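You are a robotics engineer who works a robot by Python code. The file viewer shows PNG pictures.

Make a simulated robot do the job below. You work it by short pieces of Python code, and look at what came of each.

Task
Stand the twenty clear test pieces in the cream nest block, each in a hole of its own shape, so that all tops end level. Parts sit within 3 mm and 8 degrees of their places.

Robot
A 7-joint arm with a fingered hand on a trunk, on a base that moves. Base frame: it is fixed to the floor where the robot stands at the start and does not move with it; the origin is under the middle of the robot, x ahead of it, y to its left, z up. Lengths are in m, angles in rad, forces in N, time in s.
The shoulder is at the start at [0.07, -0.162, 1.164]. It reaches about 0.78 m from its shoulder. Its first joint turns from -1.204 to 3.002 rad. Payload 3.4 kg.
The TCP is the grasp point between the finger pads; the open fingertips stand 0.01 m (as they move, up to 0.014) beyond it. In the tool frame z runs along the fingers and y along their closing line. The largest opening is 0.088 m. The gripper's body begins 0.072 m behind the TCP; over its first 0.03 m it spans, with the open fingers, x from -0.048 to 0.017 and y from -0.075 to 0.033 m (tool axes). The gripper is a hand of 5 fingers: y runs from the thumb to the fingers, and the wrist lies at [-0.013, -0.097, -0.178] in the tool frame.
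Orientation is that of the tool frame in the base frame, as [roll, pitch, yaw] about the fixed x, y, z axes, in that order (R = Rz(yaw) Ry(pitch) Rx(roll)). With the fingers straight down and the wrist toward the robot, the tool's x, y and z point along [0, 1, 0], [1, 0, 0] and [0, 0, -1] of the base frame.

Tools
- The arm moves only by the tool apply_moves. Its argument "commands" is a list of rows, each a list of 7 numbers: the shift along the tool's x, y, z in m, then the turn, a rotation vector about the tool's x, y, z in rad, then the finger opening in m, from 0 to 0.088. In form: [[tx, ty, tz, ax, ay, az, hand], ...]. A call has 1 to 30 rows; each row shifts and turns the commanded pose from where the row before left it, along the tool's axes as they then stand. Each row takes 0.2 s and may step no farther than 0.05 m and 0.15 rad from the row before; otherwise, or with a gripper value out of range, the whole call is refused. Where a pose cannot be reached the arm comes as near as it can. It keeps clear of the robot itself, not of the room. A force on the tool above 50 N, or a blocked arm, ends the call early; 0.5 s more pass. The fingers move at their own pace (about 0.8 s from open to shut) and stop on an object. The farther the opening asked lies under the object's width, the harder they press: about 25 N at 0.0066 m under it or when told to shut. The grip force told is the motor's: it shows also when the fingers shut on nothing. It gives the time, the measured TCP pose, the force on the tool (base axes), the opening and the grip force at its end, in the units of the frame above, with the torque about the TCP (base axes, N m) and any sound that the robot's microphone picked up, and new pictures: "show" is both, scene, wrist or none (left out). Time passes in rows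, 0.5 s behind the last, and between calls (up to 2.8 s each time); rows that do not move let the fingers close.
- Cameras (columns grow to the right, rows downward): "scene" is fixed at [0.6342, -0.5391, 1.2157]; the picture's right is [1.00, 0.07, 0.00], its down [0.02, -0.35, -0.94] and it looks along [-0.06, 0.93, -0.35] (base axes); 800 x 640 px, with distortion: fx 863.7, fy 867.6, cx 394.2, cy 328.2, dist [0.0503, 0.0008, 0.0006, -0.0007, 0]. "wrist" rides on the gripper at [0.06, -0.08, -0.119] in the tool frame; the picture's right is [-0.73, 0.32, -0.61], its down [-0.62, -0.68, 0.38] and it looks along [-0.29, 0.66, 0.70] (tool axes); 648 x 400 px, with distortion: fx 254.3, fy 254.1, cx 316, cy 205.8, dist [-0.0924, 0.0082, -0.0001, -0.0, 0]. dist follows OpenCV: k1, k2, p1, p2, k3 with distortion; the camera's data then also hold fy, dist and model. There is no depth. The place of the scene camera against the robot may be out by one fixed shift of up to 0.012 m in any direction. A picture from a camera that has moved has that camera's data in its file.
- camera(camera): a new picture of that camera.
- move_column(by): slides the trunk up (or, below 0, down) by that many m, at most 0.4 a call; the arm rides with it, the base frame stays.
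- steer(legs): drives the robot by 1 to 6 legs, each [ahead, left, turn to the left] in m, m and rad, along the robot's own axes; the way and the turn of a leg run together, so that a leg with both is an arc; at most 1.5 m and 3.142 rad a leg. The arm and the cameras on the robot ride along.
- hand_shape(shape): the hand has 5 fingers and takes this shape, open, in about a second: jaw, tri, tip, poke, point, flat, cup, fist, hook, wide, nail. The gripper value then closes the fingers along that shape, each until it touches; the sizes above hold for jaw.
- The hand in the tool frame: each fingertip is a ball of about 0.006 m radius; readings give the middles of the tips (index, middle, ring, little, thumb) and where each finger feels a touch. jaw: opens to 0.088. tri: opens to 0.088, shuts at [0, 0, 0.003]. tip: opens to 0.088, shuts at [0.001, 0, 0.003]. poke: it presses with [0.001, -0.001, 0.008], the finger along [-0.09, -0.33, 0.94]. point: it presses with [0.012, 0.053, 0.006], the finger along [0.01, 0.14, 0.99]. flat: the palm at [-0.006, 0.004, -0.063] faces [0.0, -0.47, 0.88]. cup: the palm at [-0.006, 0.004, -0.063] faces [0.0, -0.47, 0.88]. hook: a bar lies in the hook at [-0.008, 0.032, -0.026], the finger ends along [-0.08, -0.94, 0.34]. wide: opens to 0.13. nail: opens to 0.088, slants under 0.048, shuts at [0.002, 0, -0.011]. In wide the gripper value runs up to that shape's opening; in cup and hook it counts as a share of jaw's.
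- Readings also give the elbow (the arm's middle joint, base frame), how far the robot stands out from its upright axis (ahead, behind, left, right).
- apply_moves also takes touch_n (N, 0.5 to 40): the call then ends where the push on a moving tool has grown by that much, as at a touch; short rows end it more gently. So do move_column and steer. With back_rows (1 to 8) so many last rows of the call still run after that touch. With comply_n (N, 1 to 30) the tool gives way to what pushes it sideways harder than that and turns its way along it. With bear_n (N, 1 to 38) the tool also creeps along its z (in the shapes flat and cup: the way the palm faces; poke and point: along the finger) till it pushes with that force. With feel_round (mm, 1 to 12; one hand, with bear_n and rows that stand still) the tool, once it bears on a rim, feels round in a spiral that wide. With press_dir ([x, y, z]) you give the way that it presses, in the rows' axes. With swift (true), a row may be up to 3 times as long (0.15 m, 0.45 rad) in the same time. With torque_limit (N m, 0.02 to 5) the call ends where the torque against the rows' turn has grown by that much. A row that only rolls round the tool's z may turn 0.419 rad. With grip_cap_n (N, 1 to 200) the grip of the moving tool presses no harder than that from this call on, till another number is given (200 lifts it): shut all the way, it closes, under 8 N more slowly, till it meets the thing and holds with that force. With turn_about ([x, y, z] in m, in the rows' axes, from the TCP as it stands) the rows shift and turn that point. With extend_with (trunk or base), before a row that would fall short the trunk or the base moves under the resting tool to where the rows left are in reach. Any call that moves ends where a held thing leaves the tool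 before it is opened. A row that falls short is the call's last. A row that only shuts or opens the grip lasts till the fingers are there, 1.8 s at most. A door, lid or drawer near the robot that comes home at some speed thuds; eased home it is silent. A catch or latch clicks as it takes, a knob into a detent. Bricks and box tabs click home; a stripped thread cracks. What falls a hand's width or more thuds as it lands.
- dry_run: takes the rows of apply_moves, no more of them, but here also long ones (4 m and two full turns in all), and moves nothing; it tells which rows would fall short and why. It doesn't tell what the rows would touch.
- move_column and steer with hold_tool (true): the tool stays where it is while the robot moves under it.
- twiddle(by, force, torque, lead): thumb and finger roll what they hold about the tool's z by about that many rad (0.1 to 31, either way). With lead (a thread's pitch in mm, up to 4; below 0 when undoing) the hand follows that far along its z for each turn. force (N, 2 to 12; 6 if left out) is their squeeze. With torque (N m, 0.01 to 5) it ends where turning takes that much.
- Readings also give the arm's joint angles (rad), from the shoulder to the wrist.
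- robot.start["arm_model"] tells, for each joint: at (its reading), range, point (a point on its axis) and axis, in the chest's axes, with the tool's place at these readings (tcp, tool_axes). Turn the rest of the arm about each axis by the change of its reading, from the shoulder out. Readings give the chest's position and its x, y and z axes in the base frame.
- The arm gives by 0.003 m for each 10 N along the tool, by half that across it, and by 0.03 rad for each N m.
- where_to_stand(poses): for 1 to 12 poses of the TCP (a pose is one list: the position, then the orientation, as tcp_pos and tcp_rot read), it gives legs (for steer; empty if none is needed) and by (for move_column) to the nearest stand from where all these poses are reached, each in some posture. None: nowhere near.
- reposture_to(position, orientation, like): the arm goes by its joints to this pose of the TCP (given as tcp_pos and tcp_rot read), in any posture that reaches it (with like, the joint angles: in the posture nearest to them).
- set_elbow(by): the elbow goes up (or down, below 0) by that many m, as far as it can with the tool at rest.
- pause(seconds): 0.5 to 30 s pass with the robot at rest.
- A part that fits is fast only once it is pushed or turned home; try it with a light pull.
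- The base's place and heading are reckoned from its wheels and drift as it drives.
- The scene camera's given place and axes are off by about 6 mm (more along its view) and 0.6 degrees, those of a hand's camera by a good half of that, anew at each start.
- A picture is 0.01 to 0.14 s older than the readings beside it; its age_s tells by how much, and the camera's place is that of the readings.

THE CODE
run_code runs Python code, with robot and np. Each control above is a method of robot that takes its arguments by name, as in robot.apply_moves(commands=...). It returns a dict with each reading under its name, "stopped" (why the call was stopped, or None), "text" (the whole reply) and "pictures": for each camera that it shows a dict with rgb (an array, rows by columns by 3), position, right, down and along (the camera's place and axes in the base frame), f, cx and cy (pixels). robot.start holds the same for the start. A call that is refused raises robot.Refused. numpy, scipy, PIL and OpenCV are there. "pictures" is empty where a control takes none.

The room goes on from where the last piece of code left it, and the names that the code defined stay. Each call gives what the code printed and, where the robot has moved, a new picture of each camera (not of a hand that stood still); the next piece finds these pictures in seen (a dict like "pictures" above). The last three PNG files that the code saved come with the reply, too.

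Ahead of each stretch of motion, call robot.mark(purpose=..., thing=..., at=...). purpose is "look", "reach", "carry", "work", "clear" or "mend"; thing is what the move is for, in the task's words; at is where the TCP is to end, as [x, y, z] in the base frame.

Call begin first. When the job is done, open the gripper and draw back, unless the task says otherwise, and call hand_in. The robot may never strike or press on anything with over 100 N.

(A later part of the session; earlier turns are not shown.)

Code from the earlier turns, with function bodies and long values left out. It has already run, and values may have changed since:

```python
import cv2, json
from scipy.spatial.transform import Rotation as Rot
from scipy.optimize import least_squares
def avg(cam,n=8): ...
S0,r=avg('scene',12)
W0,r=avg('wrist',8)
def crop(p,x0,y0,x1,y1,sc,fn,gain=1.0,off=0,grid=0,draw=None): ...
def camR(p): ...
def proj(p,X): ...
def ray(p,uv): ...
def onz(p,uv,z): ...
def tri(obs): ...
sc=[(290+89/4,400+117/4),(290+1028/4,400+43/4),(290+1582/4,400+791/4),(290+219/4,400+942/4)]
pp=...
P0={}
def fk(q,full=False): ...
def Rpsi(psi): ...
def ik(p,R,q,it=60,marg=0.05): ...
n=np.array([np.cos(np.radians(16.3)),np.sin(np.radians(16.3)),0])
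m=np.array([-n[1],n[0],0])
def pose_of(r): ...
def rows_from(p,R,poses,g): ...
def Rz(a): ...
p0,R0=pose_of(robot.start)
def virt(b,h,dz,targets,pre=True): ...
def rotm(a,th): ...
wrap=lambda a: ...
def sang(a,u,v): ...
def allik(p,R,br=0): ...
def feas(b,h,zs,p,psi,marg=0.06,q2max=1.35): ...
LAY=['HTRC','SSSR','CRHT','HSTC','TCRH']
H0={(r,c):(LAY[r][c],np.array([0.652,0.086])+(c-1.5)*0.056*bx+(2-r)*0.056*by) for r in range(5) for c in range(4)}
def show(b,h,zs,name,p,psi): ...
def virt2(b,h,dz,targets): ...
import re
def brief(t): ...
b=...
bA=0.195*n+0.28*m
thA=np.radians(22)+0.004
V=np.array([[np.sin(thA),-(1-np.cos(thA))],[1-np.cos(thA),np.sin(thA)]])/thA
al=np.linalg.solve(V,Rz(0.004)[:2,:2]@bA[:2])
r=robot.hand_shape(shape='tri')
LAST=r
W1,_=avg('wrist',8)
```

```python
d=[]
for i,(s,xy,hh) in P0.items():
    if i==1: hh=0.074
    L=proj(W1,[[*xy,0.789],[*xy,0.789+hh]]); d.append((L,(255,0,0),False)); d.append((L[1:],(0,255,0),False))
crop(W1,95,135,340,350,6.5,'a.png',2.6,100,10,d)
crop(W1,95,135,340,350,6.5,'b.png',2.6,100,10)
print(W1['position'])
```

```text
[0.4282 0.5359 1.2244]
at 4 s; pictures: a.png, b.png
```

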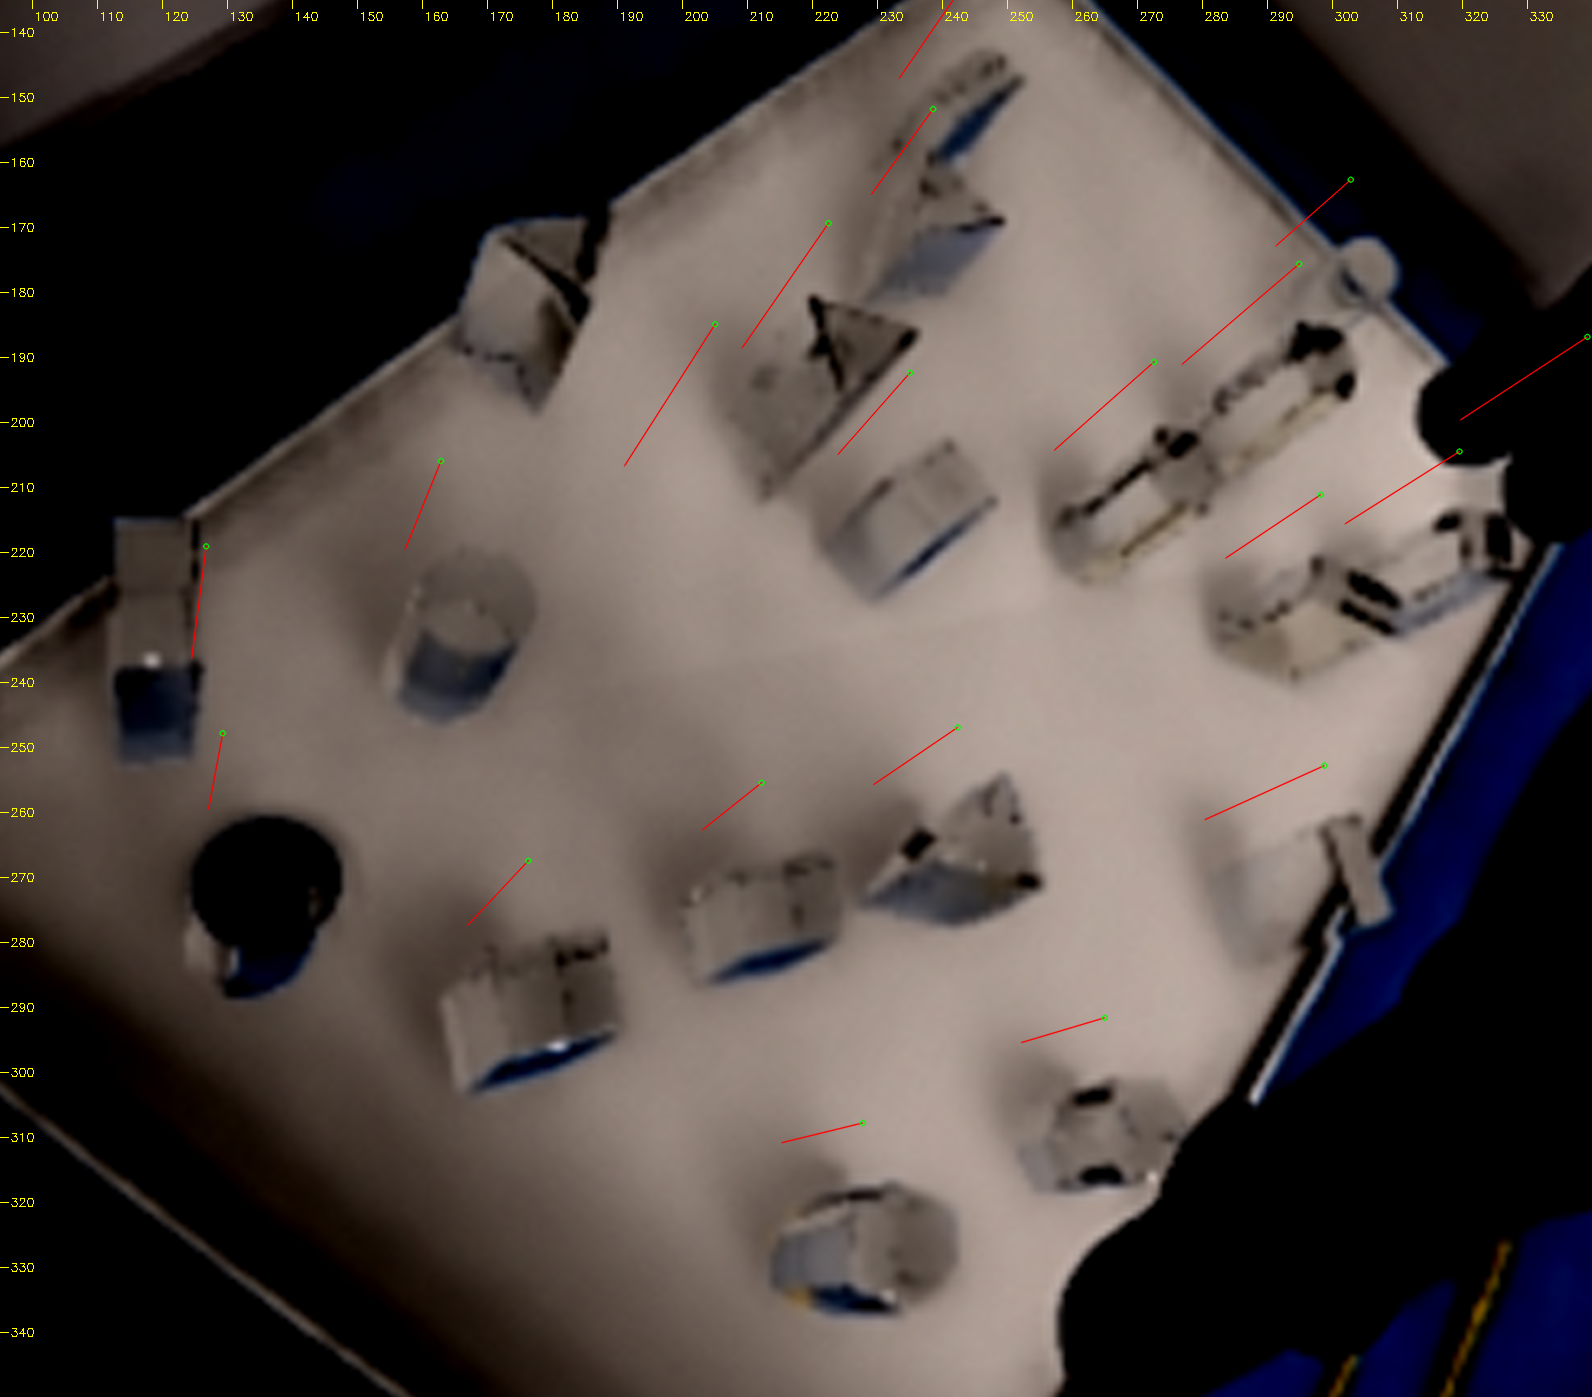

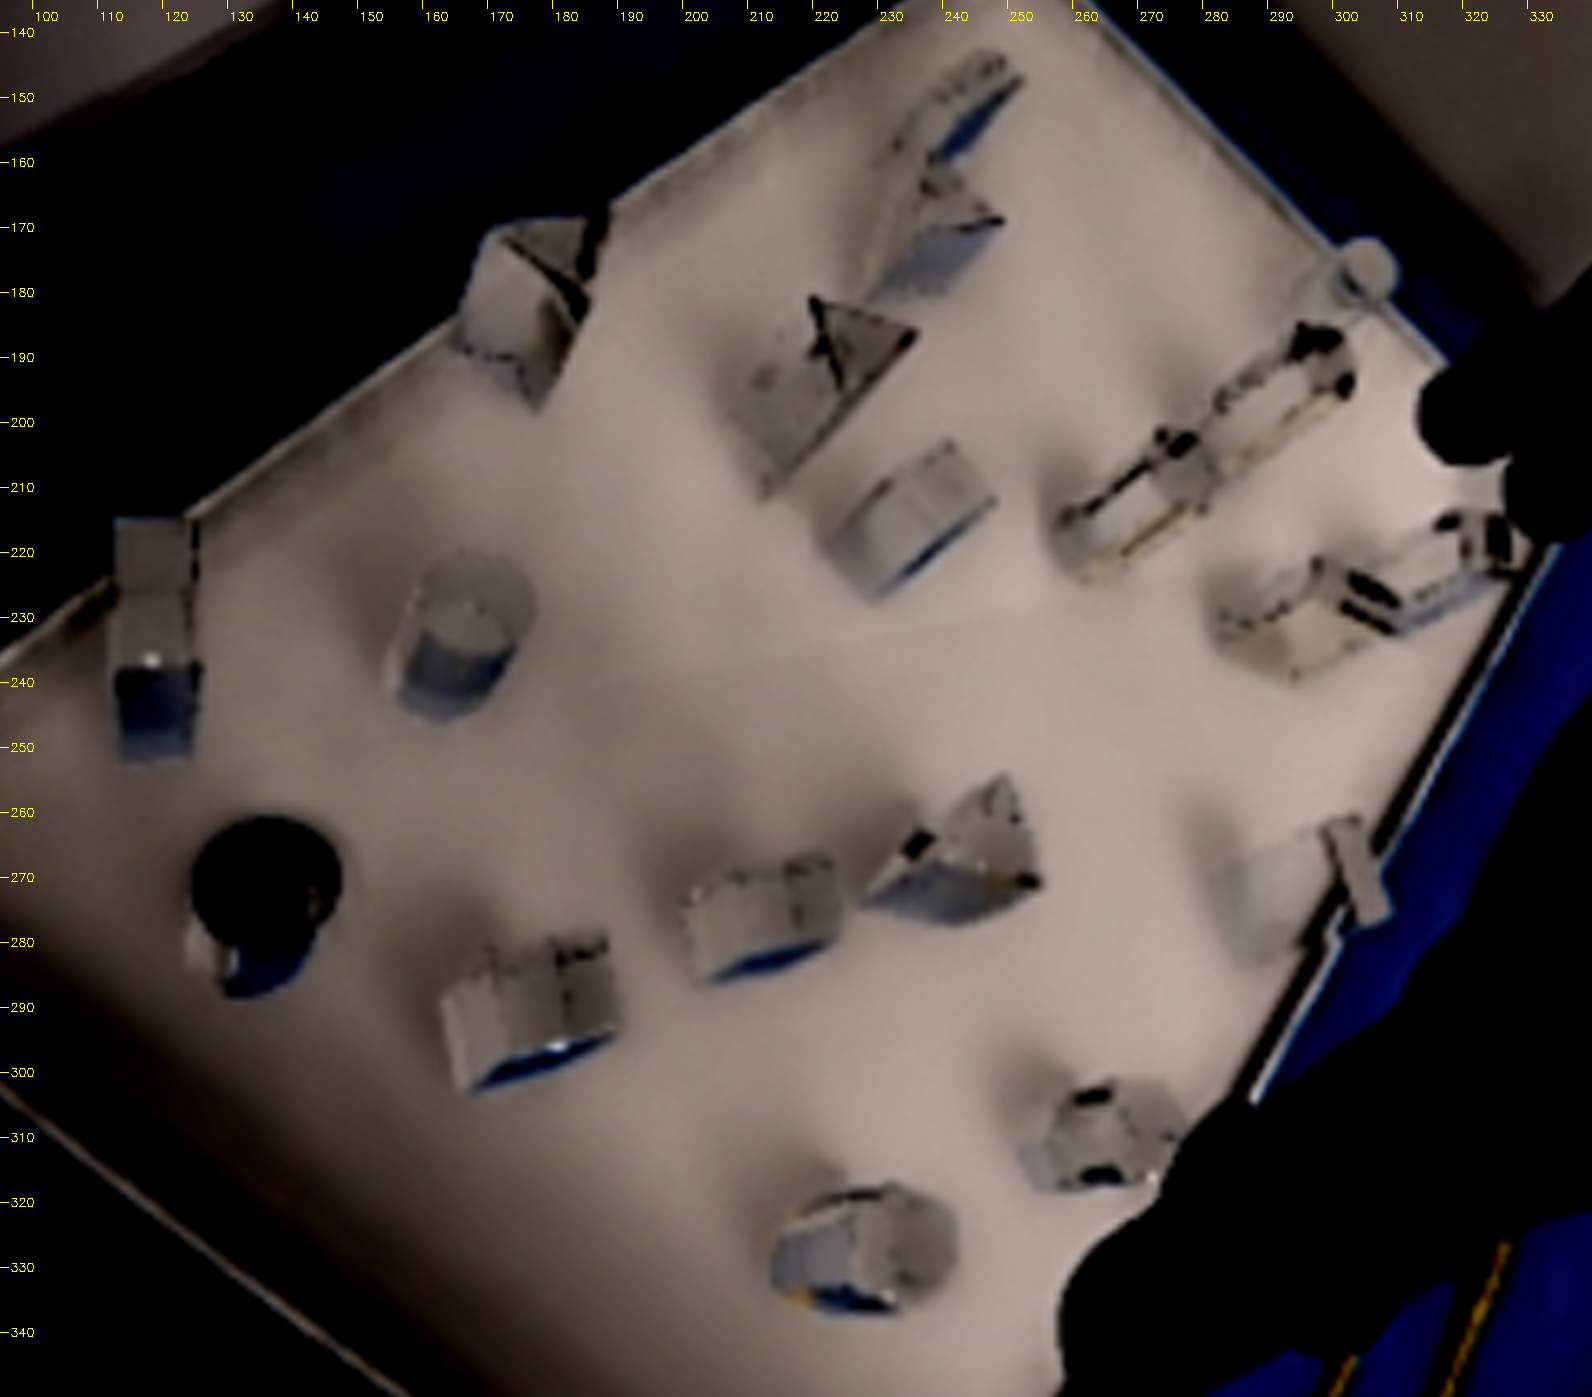

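```python
from scipy.ndimage import map_coordinates, gaussian_filter
def rod(v): return cv2.Rodrigues(np.asarray(v,float))[0]
VIEWS=[]
def addview(p,cam,stand,name,rd=None):
    p['cam']=cam;p['stand']=stand;p['name']=name;p['R0']=camR(p);p['p0']=np.array(p['position'],float)
    p['gray']=p['rgb'].astype(np.float32)@np.array([.45,.45,.1],np.float32)
    if rd is not None: p['rd']={k:v for k,v in rd.items() if k!='pictures'}
    VIEWS.append(p);return p
addview(S0,'scene',0,'S0');addview(W0,'wrist',0,'W0',robot.start);addview(W1,'wrist',1,'W1',LAST)
# model parameters
M=dict(he=np.zeros(6),sc=np.zeros(6),st0=np.zeros(3),blk=np.array([0.652,0.086,np.radians(13.5),0.828]),
       geo=np.array([0.119,0.147,0.056,0.056,0.0015]),hs=np.array([0.013,0.0115,0.012,0.0095,0.008,0.016]),tray=np.array([0.789,0.05,0.008]))
def planar(s):
    R=Rz(s[2]); c=np.array([0.65,0.3,0]); return R,c-R@c+np.array([s[0],s[1],0])
def cam(v,M,noise=True):
    R=v['R0'];p=v['p0']
    c=M['sc'] if v['cam']=='scene' else M['he']
    p=p+R.T@c[:3]; R=rod(c[3:])@R
    e=M.get('n_'+v['name'])
    if e is not None and noise: p=p+e[:3]; R=R@rod(e[3:]).T
    s=M.get('st%d'%v['stand'])
    if s is not None:
        Q,t=planar(s); p=Q@p+t; R=R@Q.T
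    return dict(position=p,right=R[0],down=R[1],along=R[2],R=R,f=v['f'],fy=v['fy'],cx=v['cx'],cy=v['cy'],dist=v['dist'],rgb=v['rgb'])
def camR(p):
    if 'R' in p: return p['R']
    R=np.array([p['right'],p['down'],p['along']],float); U,_,V=np.linalg.svd(R); return U@V
# sides of a shape: normals (angle) and inradius
def sides(s,hs):
    if s=='C': return np.radians(np.arange(0,360,15.)),np.full(24,hs[0])
    if s=='S': return np.radians([0,90,180,270.]),np.full(4,hs[1])
    if s=='H': return np.radians(np.arange(30,390,60.)),np.full(6,hs[2])
    if s=='T': return np.radians([60,180,300.]),np.full(3,hs[3])
    if s=='R': return np.radians([0,90,180,270.]),np.array([hs[4],hs[5],hs[4],hs[5]])
def verts(s,hs,grow=0):
    a,r=sides(s,hs);r=r+grow;out=[]
    for i in range(len(a)):
        j=(i+1)%len(a); out.append(np.linalg.solve([[np.cos(a[i]),np.sin(a[i])],[np.cos(a[j]),np.sin(a[j])]],[r[i],r[j]]))
    return np.array(out)
# edge samples of the block: each is linear in geo and hs
ES=[]
for r_ in range(5):
  for c in range(4):
    s=LAY[r_][c];a,rr=sides(s,M['hs'])
    for k in range(len(a)):
        idx={'C':0,'S':1,'H':2,'T':3}.get(s,4+k%2)
        ts={'C':[0],'S':[-6,-2,2,6],'H':[-3,0,3],'T':[-8,-4,0,4,8],'R':[-10,-6,-2,2,6,10] if k%2==0 else [-3,0,3]}[s]
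        for t in ts: ES.append((c-1.5,2-r_,a[k],idx,t*1e-3,r_*4+c))
for k in range(4):
    for t in np.linspace(-1,1,25)*(0.135 if k%2==0 else 0.108): ES.append((0,0,k*np.pi/2,6+k%2,t,20+k))
ES=np.array(ES);EI=ES[:,3].astype(int);EH=ES[:,5].astype(int)
def blkpts(M,sel,outer):
    E=ES[sel];g=M['geo'];rad=np.r_[M['hs'],g[:2]][EI[sel]];hole=EH[sel]<20
    nn=np.c_[np.cos(E[:,2]),np.sin(E[:,2])];tt=np.c_[-nn[:,1],nn[:,0]]
    rad=rad+g[4]*(outer&hole);xy=E[:,:2]*g[2:4]+nn*rad[:,None]+tt*E[:,4:5]
    Q=Rz(M['blk'][2])[:2,:2]
    X=np.c_[xy@Q.T+M['blk'][:2],M['blk'][3]-g[4]*(~outer&hole)]
    return X,np.c_[nn@Q.T,np.zeros(len(E))],np.c_[tt@Q.T,np.zeros(len(E))]
def holexy(M,r_,c): return M['blk'][:2]+Rz(M['blk'][2])[:2,:2]@(np.array([c-1.5,2-r_])*M['geo'][2:4])
def infov(C,X,mg=4):
    c=(X-C['position'])@C['R'].T;u=proj(C,X);h,w=C['rgb'].shape[:2]
    return (c[:,2]>0.02)&(np.hypot(c[:,0],c[:,1])<1.9*c[:,2])&(u[:,0]>mg)&(u[:,0]<w-1-mg)&(u[:,1]>mg)&(u[:,1]<h-1-mg)
def measure_block(v,M,w=2.5,skip=(),mask=None):
    C=cam(v,M);sel=np.arange(len(ES));F=np.zeros(len(ES),bool)
    Xi,N,T=blkpts(M,sel,F);Xo,_,_=blkpts(M,sel,~F)
    ui=proj(C,Xi);tg=proj(C,Xi+T*1e-3)-ui;nn=np.c_[-tg[:,1],tg[:,0]];nn/=np.linalg.norm(nn,axis=1)[:,None]
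    nn*=np.sign(((proj(C,Xi+N*1e-3)-ui)*nn).sum(1))[:,None]
    uo=proj(C,Xo);outer=((uo-ui)*nn).sum(1)<0;u=np.where(outer[:,None],uo,ui)
    nn=nn*np.where(EH<20,1,-1)[:,None]   # points to the bright top
    ok=infov(C,Xi,w+2)&~np.isin(EH,skip)
    if mask is not None: ok&=~mask[np.clip(u[:,1].astype(int),0,mask.shape[0]-1),np.clip(u[:,0].astype(int),0,mask.shape[1]-1)]
    ts=np.arange(-w-1.5,w+1.51,0.25);P=u[:,None,:]+ts[None,:,None]*nn[:,None,:]
    I=map_coordinates(v['gray'],[P[...,1],P[...,0]],order=3,mode='nearest');g=np.gradient(gaussian_filter(I,(0,1.5)),axis=1)*4
    k=g[:,6:-6].argmax(1)+6;ar=np.arange(len(k));gm=g[ar,k]
    den=g[ar,k-1]-2*gm+g[ar,k+1];t=ts[k]+0.25*np.clip(0.5*(g[ar,k-1]-g[ar,k+1])/np.minimum(den,-1e-6),-1,1)
    ob=u+t[:,None]*nn;br=ob+2*nn
    col=np.stack([map_coordinates(v['rgb'][...,j].astype(np.float32),[br[:,1],br[:,0]],order=1,mode='nearest') for j in range(3)],1)
    cream=(col[:,0]>110)&(col[:,0]-col[:,2]>18)&(col[:,0]-col[:,1]<32)
    ok&=(gm>14)&(k>6)&(k<len(ts)-7)&cream
    v['be']=(sel[ok],outer[ok],ob[ok],nn[ok]);return ok.sum()
def res_block(v,M,C=None):
    sel,outer,ob,nn=v['be'];X,_,_=blkpts(M,sel,outer)
    return ((proj(C or cam(v,M),X)-ob)*nn).sum(1)
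def solve(M,keys,fun,priors,loss='soft_l1',**kw):
    sz=[len(M[k]) for k in keys];x0=np.concatenate([M[k] for k in keys])
    def un(x):
        N=dict(M);i=0
        for k,s in zip(keys,sz): N[k]=x[i:i+s];i+=s
        return N
    def f(x):
        N=un(x);r=fun(N)
        if loss: r=np.sign(r)*np.sqrt(2*(np.sqrt(1+r*r)-1)) if loss=='soft_l1' else np.sign(r)*np.sqrt(np.log1p(r*r))
        return np.concatenate([r]+[(N[k]-priors[k][0])/priors[k][1] for k in keys if k in priors])
    o=least_squares(lambda y:f(x0+y*1e-3),np.zeros(len(x0)),method='lm',**kw)
    N=un(x0+o.x*1e-3);cov=np.linalg.pinv(o.jac.T@o.jac);sd=un(np.sqrt(np.diag(cov))*1e-3)
    return N,{k:sd[k] for k in keys},o
z=lambda X,Y:(95+X/6.5,135+Y/6.5)
W1['tops']={1:z(156,592),2:z(266,888),3:z(575,988),4:z(475,603),5:z(805,903),6:z(903,1243),7:z(1135,1130),8:z(564,252),9:z(998,839),10:z(858,338),11:z(948,487),12:z(1355,872),13:z(950,205),14:z(1185,470),15:z(985,80),16:z(1355,595),17:z(1322,358),18:z(1490,545),19:z(1365,268)}
S0['tops']={i:v[1] for i,v in pp.items()};S0['bots']={i:v[2] for i,v in pp.items() if i not in (1,8)}
W0['tops']={7:(29.3,48.2),12:(71.5,18.3)}
SHP={i:v[0] for i,v in pp.items()}
LV={1:3,2:2,3:3,4:1,5:0,6:1,7:0,8:2,9:1,10:3,11:1,12:2,13:0,14:2,15:0,16:1,17:3,18:2,19:0,20:3}
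for i in pp: M['p%d'%i]=np.r_[P0[i][1],0.]
M['p8'][:2]=[0.6,0.72]
def ptop(M,i): return np.r_[M['p%d'%i][:2],M['tray'][0]+M['tray'][1]+LV[i]*M['tray'][2]]
def pbot(M,i): return np.r_[M['p%d'%i][:2],M['tray'][0]]
S0['corn']=dict(zip(range(4),np.array(sc)-.4));W0['corn']={0:(101,203),1:(178.2,102.3),2:(303,177.5),3:(280.6,276.2)};W1['corn']={1:(363.6,348.5)}
def corner(M,k): return np.r_[M['blk'][:2]+Rz(M['blk'][2])[:2,:2]@(np.array([(-1,1),(1,1),(1,-1),(-1,-1)][k])*M['geo'][:2]),M['blk'][3]]
def res_pts(v,M,C):
    X=[];U=[]
    for key,fn in (('tops',ptop),('bots',pbot),('corn',corner)):
        for i,u in v.get(key,{}).items(): X.append(fn(M,i));U.append(u)
    return (proj(C,np.array(X))-np.array(U)).ravel() if X else np.zeros(0)
def resall(M):
    out=[]
    for v in VIEWS:
        C=cam(v,M);out.append(res_pts(v,M,C)/0.7)
        if 'be' in v: out.append(res_block(v,M,C)/0.5)
    return np.concatenate(out)
PRI=dict(he=(0,np.array([.002,.002,.003,.004,.004,.004])),sc=(0,np.array([.008,.008,.01,.007,.007,.007])),st0=(0,np.array([.015,.015,.02])),geo=(M['geo'].copy(),np.array([.01,.01,.003,.003,.0005])),hs=(M['hs'].copy(),.003))
for i in pp: PRI['p%d'%i]=(M['p%d'%i].copy(),np.array([1,1,1.]))
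KP=['p%d'%i for i in pp]
M,sd,o=solve(M,['he','sc','st0','blk','geo','hs','tray']+KP,resall,PRI)
for w in (3,2,2):
    print([measure_block(v,M,w) for v in VIEWS])
    M,sd,o=solve(M,['he','sc','st0','blk','geo','hs','tray']+KP,resall,PRI)
np.set_printoptions(precision=4,suppress=True,linewidth=160)
for k in ['he','sc','st0','blk','geo','hs','tray']: print(k,M[k],sd[k])
for v in VIEWS: print(v['name'],np.std(res_block(v,M)),np.round(res_pts(v,M,cam(v,M)),1))
```

```text
[np.int64(464), np.int64(464), np.int64(68)]
[np.int64(463), np.int64(464), np.int64(69)]
[np.int64(463), np.int64(464), np.int64(69)]
he [ 0.0004 -0.0004 -0.0003 -0.0001  0.0046 -0.0043] [0.002  0.0019 0.0028 0.0025 0.002  0.0025]
sc [-0.0037  0.0071  0.006  -0.0004  0.0061 -0.0026] [0.0038 0.0037 0.0071 0.0008 0.0032 0.0013]
st0 [ 0.0021 -0.0127  0.0024] [0.002  0.006  0.0013]
blk [0.6471 0.0716 0.2357 0.8242] [0.0036 0.0059 0.0036 0.0052]
geo [0.1174 0.1459 0.0562 0.056  0.0014] [0.0014 0.0018 0.0007 0.0007 0.0001]
hs [0.0127 0.0113 0.0122 0.0092 0.0078 0.0158] [0.0002 0.0002 0.0002 0.0001 0.0001 0.0002]
tray [0.7872 0.0487 0.0079] [0.0057 0.0008 0.0002]
S0 0.2117655484574086 [-0.4 -0.4 -0.3 -0.2  0.4  0.3 -0.3 -0.2  0.1  0.4 -0.3  0.1 -0.   0.2 -0.3  0.2  0.3  0.6  0.2 -0.1  0.2 -0.6 -0.1  0.5  0.1 -0.1  0.5  0.2  0.6 -0.   0.6
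 -0.2  0.5 -0.2  0.5  0.3  0.  -0.2  0.4  0.1 -0.2  0.1  0.8 -0.5 -0.3  0.3  0.6 -0.1  0.4 -0.2 -0.2  0.2  0.2 -0.2 -0.1 -0.1  0.1  0.4  0.3  0.5 -0.3 -0.7
 -0.8  0.2 -0.1 -0.5 -0.5  0.4 -1.  -0.3 -0.3  0.2 -0.3 -0.  -0.4 -0.1 -0.7 -0.6 -0.4 -0.6  0.7 -0.3 -0.6  0.3]
W0 0.20611518092141048 [-0.4 -0.2 -0.7 -0.6 -0.3 -0.1 -0.4  0.3  0.1  0.2 -0.4  0.3]
W1 0.13350094575157098 [ 0.3 -0.1  0.3 -0.2 -1.   0.9  0.6 -0.4 -0.9  0.3 -0.   0.1  1.3 -0.1  0.2 -0.2 -1.1  0.3 -0.1  0.2 -0.3  0.2  0.5  0.1  0.3  0.1  0.1 -0.3 -0.7  0.7 -0.2
 -0.1  0.4  0.  -0.5 -0.1  1.3 -0.2 -0.2 -0.4]
at 4 s; pictures: none, as the robot has not moved
```

```python
PRI['geo']=(np.array([0.117,0.145,0.056,0.056,0.0015]),np.array([.01,.01,.0002,.0002,.0005]))
M,sd,o=solve(M,['he','sc','st0','blk','geo','hs','tray']+KP,resall,PRI)
CLR=0.0007
SYM={'C':360,'S':90,'H':60,'T':120,'R':180}
def prism(s,top,yaw,h,campos,Rt=None,clr=None):
    """visible edges of a prism: list of (A,B,kind)"""
    V=verts(s,M['hs'],-(CLR if clr is None else clr));Q=Rz(yaw) if Rt is None else Rt@Rz(yaw)
    T=np.c_[V,np.zeros(len(V))]@Q.T+top;B=T-h*Q[:,2];a,_=sides(s,M['hs']);N=np.c_[np.cos(a),np.sin(a),0*a]@Q.T
    k=len(V);fr=((campos-T)*N).sum(1)>0;E=[]
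    for i in range(k):
        E.append((T[i-1],T[i],0))
        if fr[i]: E.append((B[i-1],B[i],2))
        j=(i+1)%k
        if fr[i]!=fr[j]: E.append((T[i],B[i],1))
        elif fr[i] and s!='C': E.append((T[i],B[i],3))
    return E
def grads(v):
    if 'gx' not in v:
        L=np.log(v['rgb'].astype(np.float32)+25)
        v['gx']=np.stack([gaussian_filter(L[...,j],0.6,order=(0,1)) for j in range(3)],-1);v['gy']=np.stack([gaussian_filter(L[...,j],0.6,order=(1,0)) for j in range(3)],-1)
    return v['gx'],v['gy']
def samp(A,u):
    return cv2.remap(A,u[:,0].astype(np.float32)[None],u[:,1].astype(np.float32)[None],cv2.INTER_LINEAR,borderMode=cv2.BORDER_CONSTANT)[0]
def edge_samples(E,step=0.002):
    X=[];T=[];K=[]
    for A,B,k in E:
        L=np.linalg.norm(B-A);nn=max(1,int(round(L/(step*(1.5 if k in(1,3) else 1)))));f=(np.arange(nn)+.5)/nn
        X.append(A+f[:,None]*(B-A));T.append(np.tile((B-A)/L,(nn,1)));K.append(np.full(nn,k))
    return np.vstack(X),np.vstack(T),np.concatenate(K)
KW=np.array([1,1,0.7,0.5])
def escore(v,C,X,T,K,shifts):
    gx,gy=grads(v);u=proj(C,X);t=proj(C,X+1e-3*T)-u;nn=np.c_[-t[:,1],t[:,0]]/np.linalg.norm(t,axis=1)[:,None]
    J=np.stack([(proj(C,X+d)-u)/1e-3 for d in np.eye(3)*1e-3],-1)
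    U=u[None]+np.einsum('nij,sj->sni',J,shifts);ok=infov(C,X,2).astype(float)
    mx=U[...,0].astype(np.float32);my=U[...,1].astype(np.float32)
    g=cv2.remap(gx,mx,my,cv2.INTER_LINEAR)*nn[None,:,0:1]+cv2.remap(gy,mx,my,cv2.INTER_LINEAR)*nn[None,:,1:2]
    g=np.sqrt((g*g).mean(-1));s=np.log1p(g/0.012)
    if 'mask' in v: ok=ok*~v['mask'][np.clip(u[:,1].astype(int),0,399),np.clip(u[:,0].astype(int),0,647)]
    return (s*KW[K]*ok).sum(1)/KW[K].sum()
def hgt(i): return M['tray'][1]+LV[i]*M['tray'][2]
def fitpiece(i,views,rng=0.003,st=0.0005,yaws=None):
    s=SHP[i];g=np.arange(-rng,rng+1e-9,st);sh=np.array([(a,b,0) for a in g for b in g]);best=(-1,)
    Cs=[cam(v,M) for v in views]
    if s=='C': yaws=[0]
    elif yaws is None: yaws=np.radians(np.arange(0,SYM[s],2))
    for y in yaws:
        tot=0
        for v,C in zip(views,Cs):
            tot=tot+v.get('wt',1)*escore(v,C,*edge_samples(prism(s,ptop(M,i),y,hgt(i),C['position'])),sh)
        k=tot.argmax()
        if tot[k]>best[0]: best=(tot[k],sh[k],y)
    return best
def pdraw(i,C,col=(0,255,0)):
    return [(proj(C,[A,B]),col,False) for A,B,k in prism(SHP[i],ptop(M,i),M['p%d'%i][2],hgt(i),C['position']) if k!=3]
for i in pp:
    sc_,sh,y=fitpiece(i,[S0,W1]+([W0] if i in(7,12) else []),rng=0.002);M['p%d'%i]=np.r_[M['p%d'%i][:2]+sh[:2],y];print(i,SHP[i],round(sc_,2),sh[:2]*1000,np.degrees(y).round(),M['p%d'%i][:2])
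C=cam(W1,M);crop(W1,95,135,340,350,6.5,'a.png',1.9,60,10,sum([pdraw(i,C) for i in pp],[]))
C=cam(S0,M);d=sum([pdraw(i,C) for i in pp],[]);crop(S0,325,245,505,375,9,'b.png',1.8,40,10,d);crop(S0,490,245,680,375,9,'c.png',1.8,40,10,d)
```

```text
1 R 3.55 [0.5 1. ] 158.0 [0.4888 0.6481]
2 C 4.61 [0.5 0.5] 0.0 [0.4799 0.5885]
3 S 3.42 [-0.5  1.5] 68.0 [0.5119 0.5412]
4 C 2.85 [-0.5  0. ] 0.0 [0.5429 0.6226]
5 S 2.92 [ 0.  -0.5] 72.0 [0.5691 0.5279]
6 H 3.17 [ 0.  -0.5] 0.0 [0.5437 0.4541]
7 H 4.76 [ 0. -1.] 20.0 [0.6087 0.4338]
8 T 4.16 [-0.5  1.5] 24.0 [0.5992 0.6905]
9 T 3.41 [0.5 0.5] 40.0 [0.6142 0.5159]
10 T 3.34 [ 1.  -0.5] 104.0 [0.6504 0.6389]
11 S 3.23 [1.5 1. ] 88.0 [0.6586 0.5987]
12 R 5.1 [ 0.5 -0.5] 162.0 [0.6947 0.45  ]
13 T 3.01 [0.5 1.5] 74.0 [0.7146 0.6738]
14 H 3.2 [ 0.  -0.5] 46.0 [0.7212 0.5702]
15 R 3.0 [-1. -2.] 114.0 [0.7466 0.7037]
16 R 3.69 [-0.5  0. ] 36.0 [0.7544 0.5129]
17 H 3.46 [ 0. -1.] 40.0 [0.7839 0.5774]
18 S 3.85 [0. 1.] 56.0 [0.8067 0.5026]
19 C 3.77 [0.5 0.5] 0.0 [0.8515 0.6017]
20 C 4.11 [-0.5 -0.5] 0.0 [0.884  0.5104]
at 4 s; pictures: a.png, b.png, c.png
```

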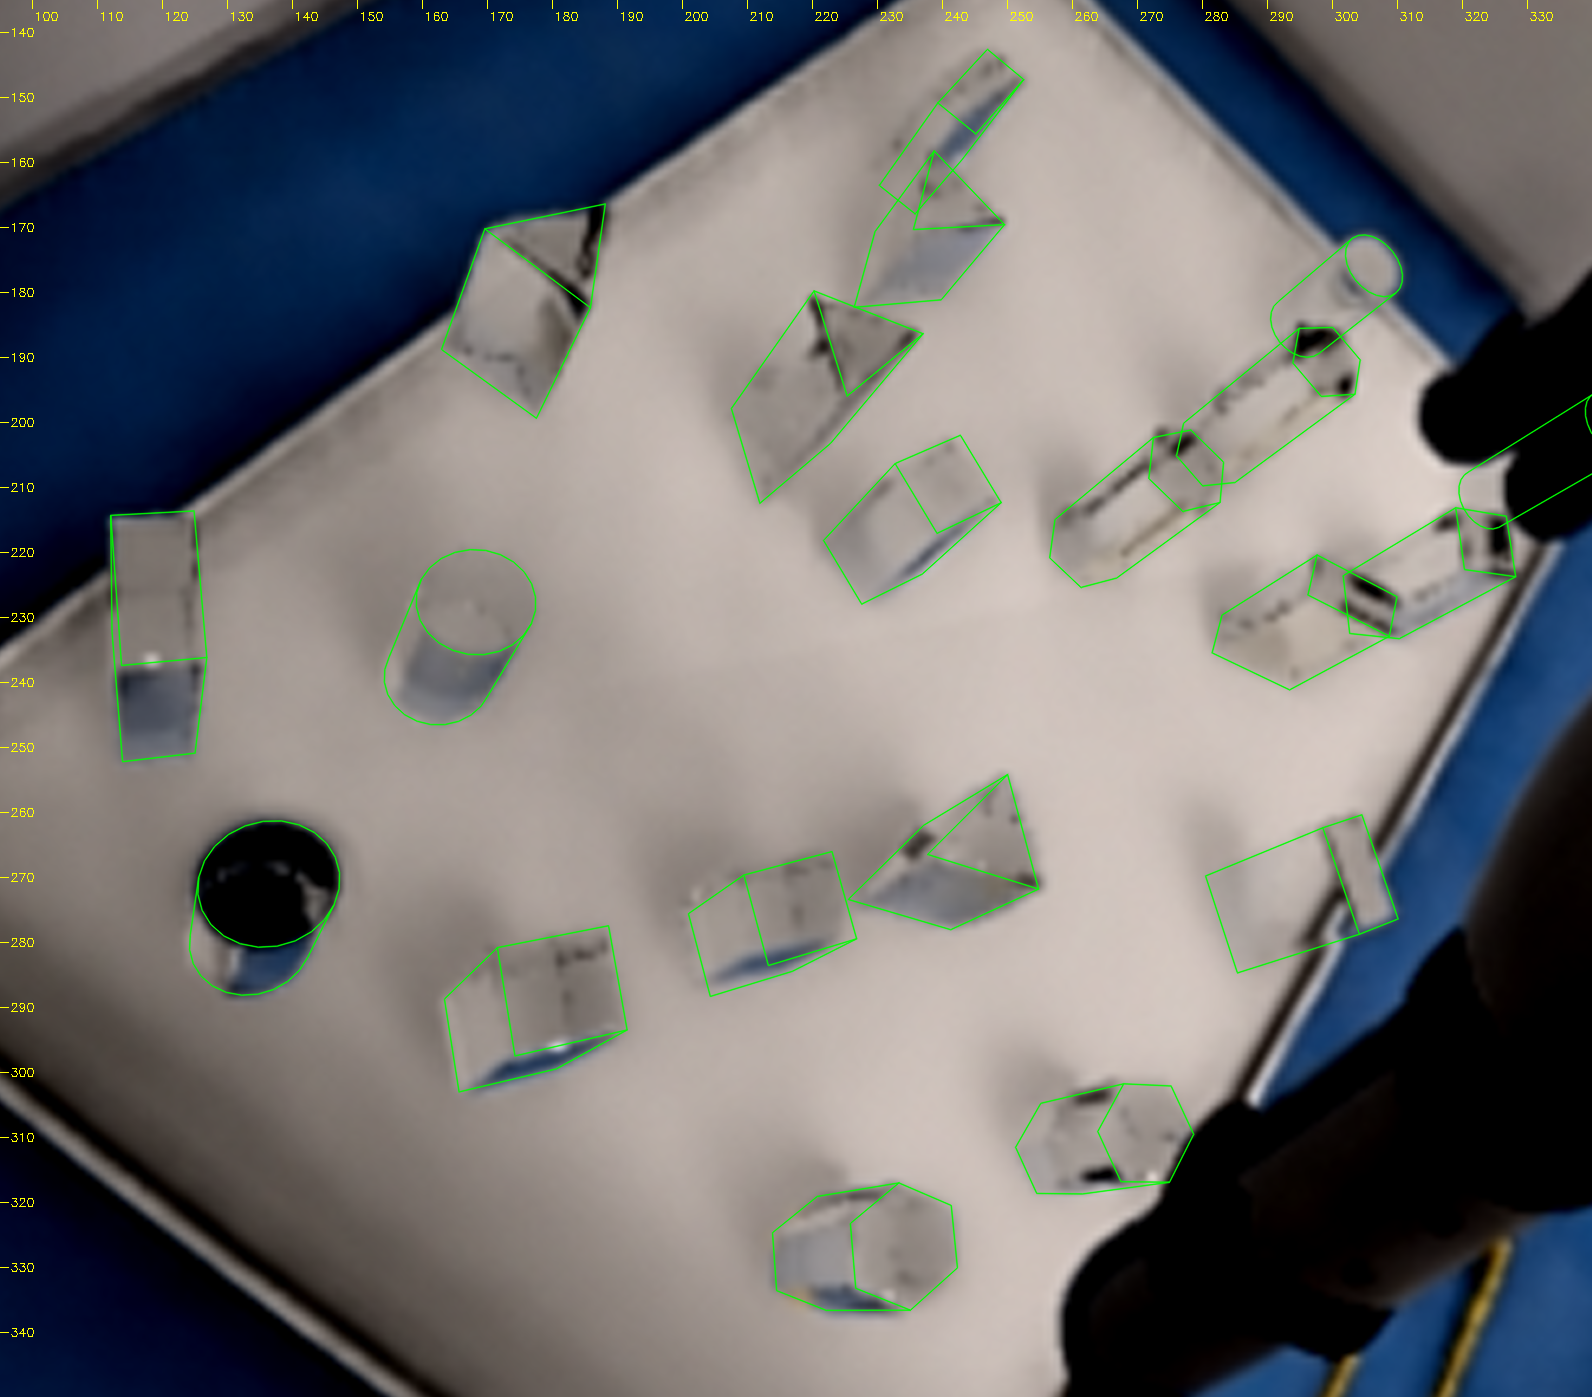

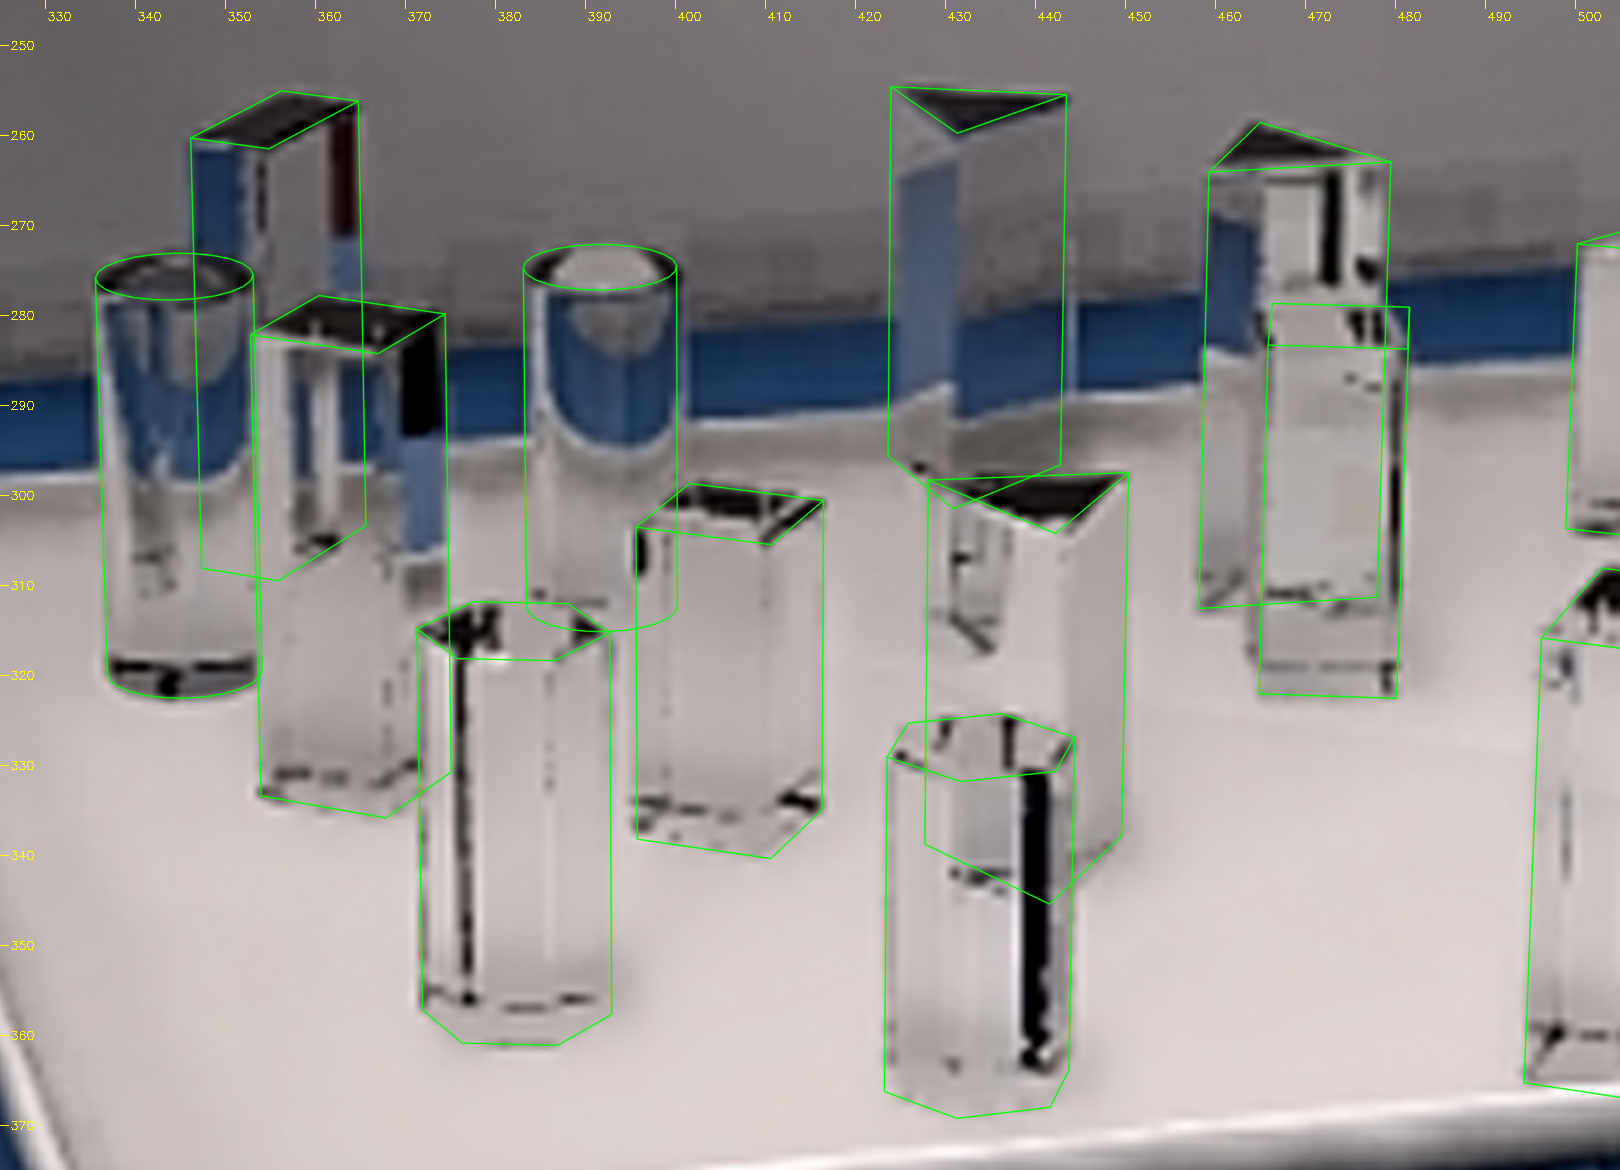

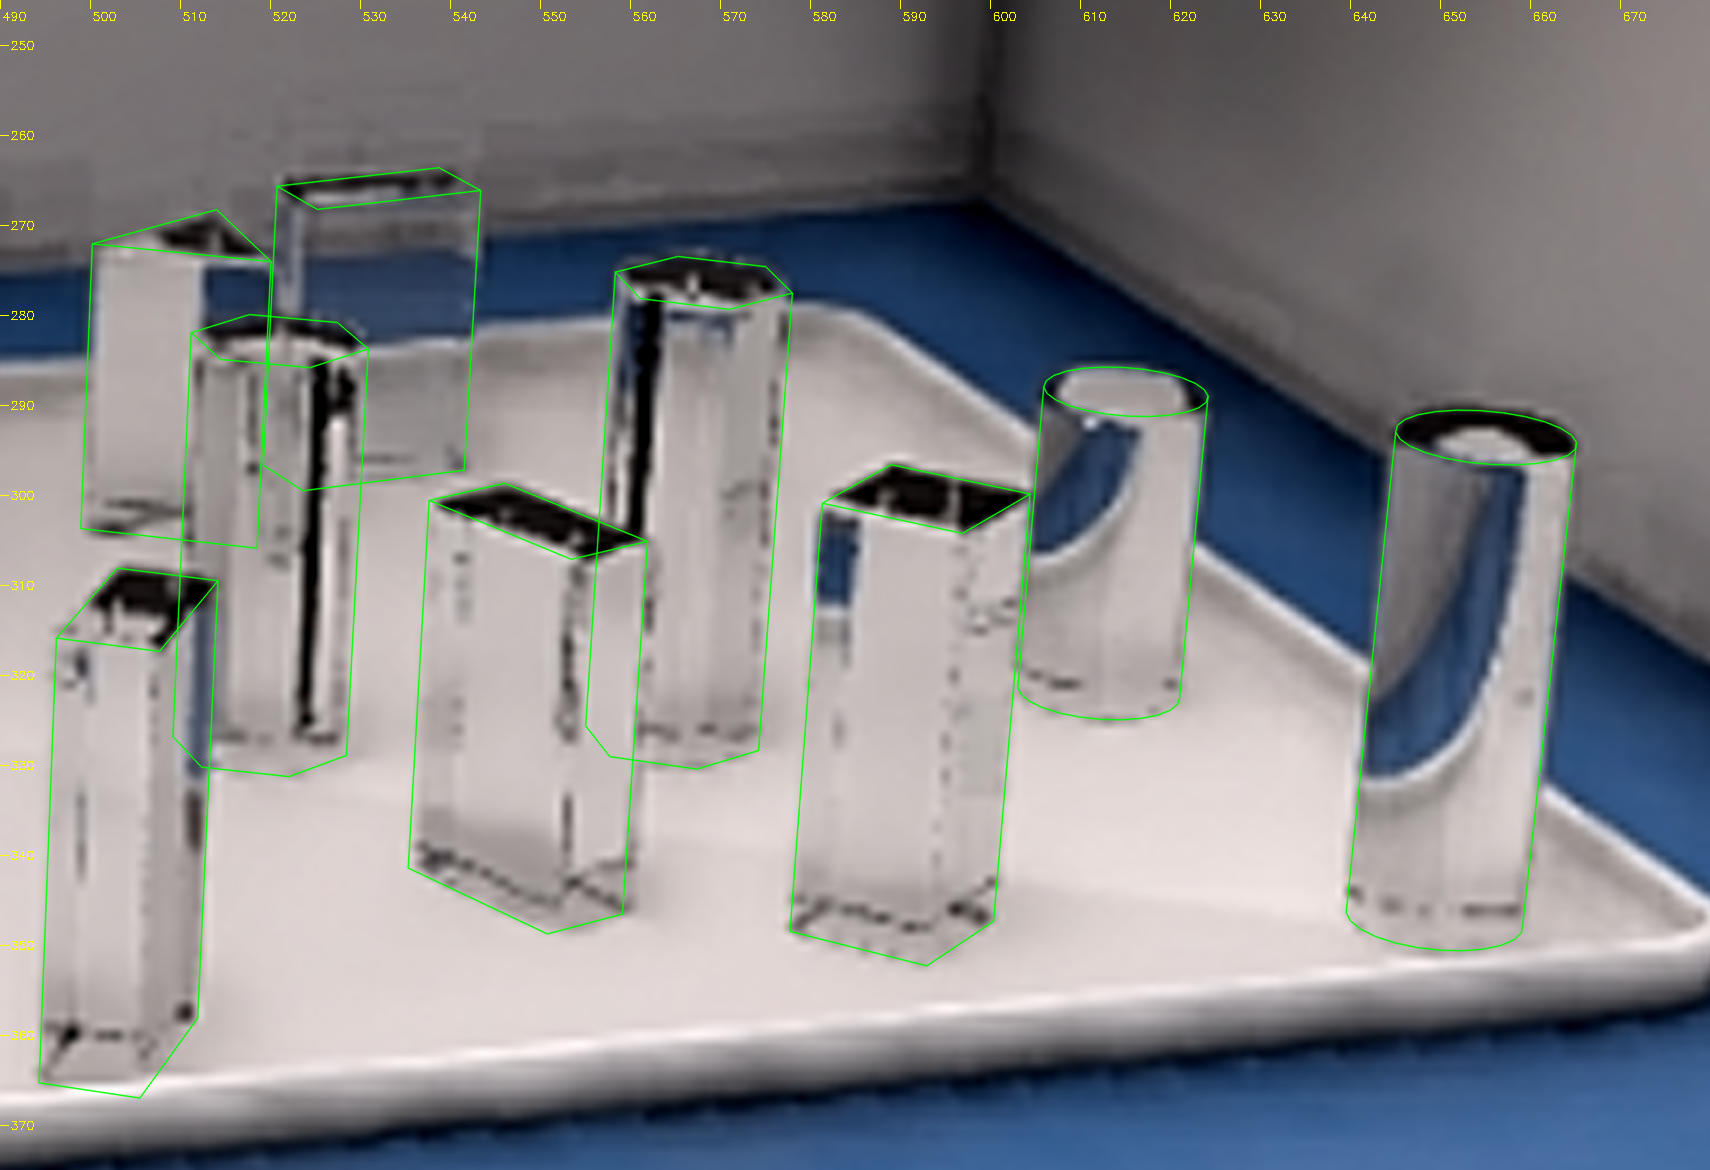

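```python
from scipy.interpolate import BSpline
def psi_of(R): return np.arctan2(R[1,1],R[0,1])
def plan(p,R,wps,g0,g1,v=0.21,w=0.65,acc=0.45,gspan=(0,1),Rend=None):
    """flowing path from (p,R) by control points wps=[(xyz,psi)]; returns poses and openings"""
    ps0=psi_of(R);P=np.array([np.r_[p,ps0]]+[np.r_[a,b] for a,b in wps]);k=min(2,len(P)-1)
    t=np.r_[np.zeros(k),np.linspace(0,1,len(P)-k+1),np.ones(k)];u=np.linspace(0,1,400);X=BSpline(t,P,k)(u)
    dX=np.diff(X,axis=0);ds=np.maximum(np.linalg.norm(dX[:,:3],axis=1),np.abs(dX[:,3])*v/w)+1e-9;s=np.r_[0,np.cumsum(ds)];L=s[-1]
    vv=np.minimum(v,np.sqrt(2*acc*np.minimum(s,L-s))+0.01);T=np.r_[0,np.cumsum(ds/(0.5*(vv[1:]+vv[:-1])))]
    N=max(1,int(np.ceil(T[-1]/0.2)));tt=np.linspace(0,T[-1],N+1)[1:]
    Y=np.stack([np.interp(tt,T,X[:,j]) for j in range(4)],1);f=np.interp(tt,T,s)/L
    e0=Rot.from_matrix(R@Rpsi(ps0).T).as_rotvec();e1=np.zeros(3) if Rend is None else np.asarray(Rend)
    poses=[(y[:3],rod(e0*(1-a)+e1*a)@Rpsi(y[3])) for y,a in zip(Y,f)]
    gs=g0+(g1-g0)*np.clip((f-gspan[0])/(gspan[1]-gspan[0]),0,1)
    return poses,gs
GRIP=0.088;LOG=[]
def status(r):
    p,R=pose_of(r);print('t',r['clock'],'stop',r['stopped'],'p',p,'psi %.2f'%np.degrees(psi_of(R)),'z-axis',R[:2,2],'F',r['contact_force'],'M',r['moment'],'open',r['opening'],'gf',r['grasp_force'],'q',r['joint angles'],'chestz',r['chest position'][2])
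    ex=[l for l in r['text'].split('\n') if l.split(':')[0] not in ('clock','tcp_pos','tcp_rot','contact_force','moment','opening','grasp_force','shape','fingertips','joint angles','elbow','trunk travel left (down, up)','robot x, y, heading','stands out','chest position','chest axes')]
    if ex: print('   ',ex)
def run(poses,gs,check=True,**kw):
    global LAST,GRIP
    p,R=pose_of(LAST);rows=rows_from(p,R,poses,gs)
    if check:
        t=robot.dry_run(commands=rows)['text']
        if not t.startswith('every'): raise RuntimeError(t)
    r=robot.apply_moves(commands=rows,**kw);LOG.append((LAST,poses,r));LAST=r;GRIP=float(np.atleast_1d(gs)[-1]);status(r)
    q,Q=pose_of(r);print('    err mm',(q-poses[-1][0])*1000,'rot mrad',Rot.from_matrix(Q@poses[-1][1].T).as_rotvec()*1000)
    return r
def go(wps,g=None,v=0.21,w=0.65,acc=0.45,gspan=(0,1),Rend=None,**kw):
    poses,gs=plan(*pose_of(LAST),wps,GRIP,GRIP if g is None else g,v,w,acc,gspan,Rend);return run(poses,gs,**kw)
STAND=1;NV=[2]
def snap(n=5,scene=3):
    w,_=avg('wrist',n);addview(w,'wrist',STAND,'W%d'%NV[0],LAST)
    if scene:
        s,_=avg('scene',scene);s['cam']='scene';s['stand']=0;s['name']='S%d'%NV[0];s['R0']=S0['R0'];s['p0']=S0['p0'];s['gray']=s['rgb']@np.array([.45,.45,.1],np.float32);w['scene']=s
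    NV[0]+=1;return w
rad=np.radians
g6=ptop(M,6)-[0,0,0.011]
robot.mark(purpose='reach',thing='hexagonal test piece, 58 mm',at=[float(x) for x in g6])
go([(g6+[0,0,0.13],rad(30))],g=0.05)
W2=snap();C=cam(W2,M)
crop(W2,20,60,380,400,4,'a.png',1.7,50,20,sum([pdraw(i,C) for i in pp],[]))
C=cam(S0,M);u=proj(C,LAST['tcp_pos'])[0];crop(W2['scene'],u[0]-110,u[1]-150,u[0]+70,u[1]+30,6,'b.png',1.8,0,10)
print(LAST['fingertips'])
```

```text
t 5.9 stop None p [0.5423 0.4572 0.9642] psi 29.92 z-axis [-0.002   0.0023] F [0.1, 0.4, 0.7] M [0.02, -0.01, 0.02] open 0.0493 gf 0.0 q [2.07, 0.487, -2.248, 2.238, 0.925, -1.033, 1.864] chestz 1.1647
    ["joints allow a turn about the tool's z of: [1.92, -0.698]"]
    err mm [-1.4498  3.1097  0.7207] rot mrad [ 2.3032  2.0116 -1.3942]
[[0.0072, 0.0299, 0.0034], [-0.0074, 0.0316, 0.0027], [-0.021, -0.0054, -0.0462], [-0.0311, -0.0072, -0.0524], [-0.0001, -0.0319, 0.0035]]
at 6 s; pictures: scene, wrist, a.png, b.png
```

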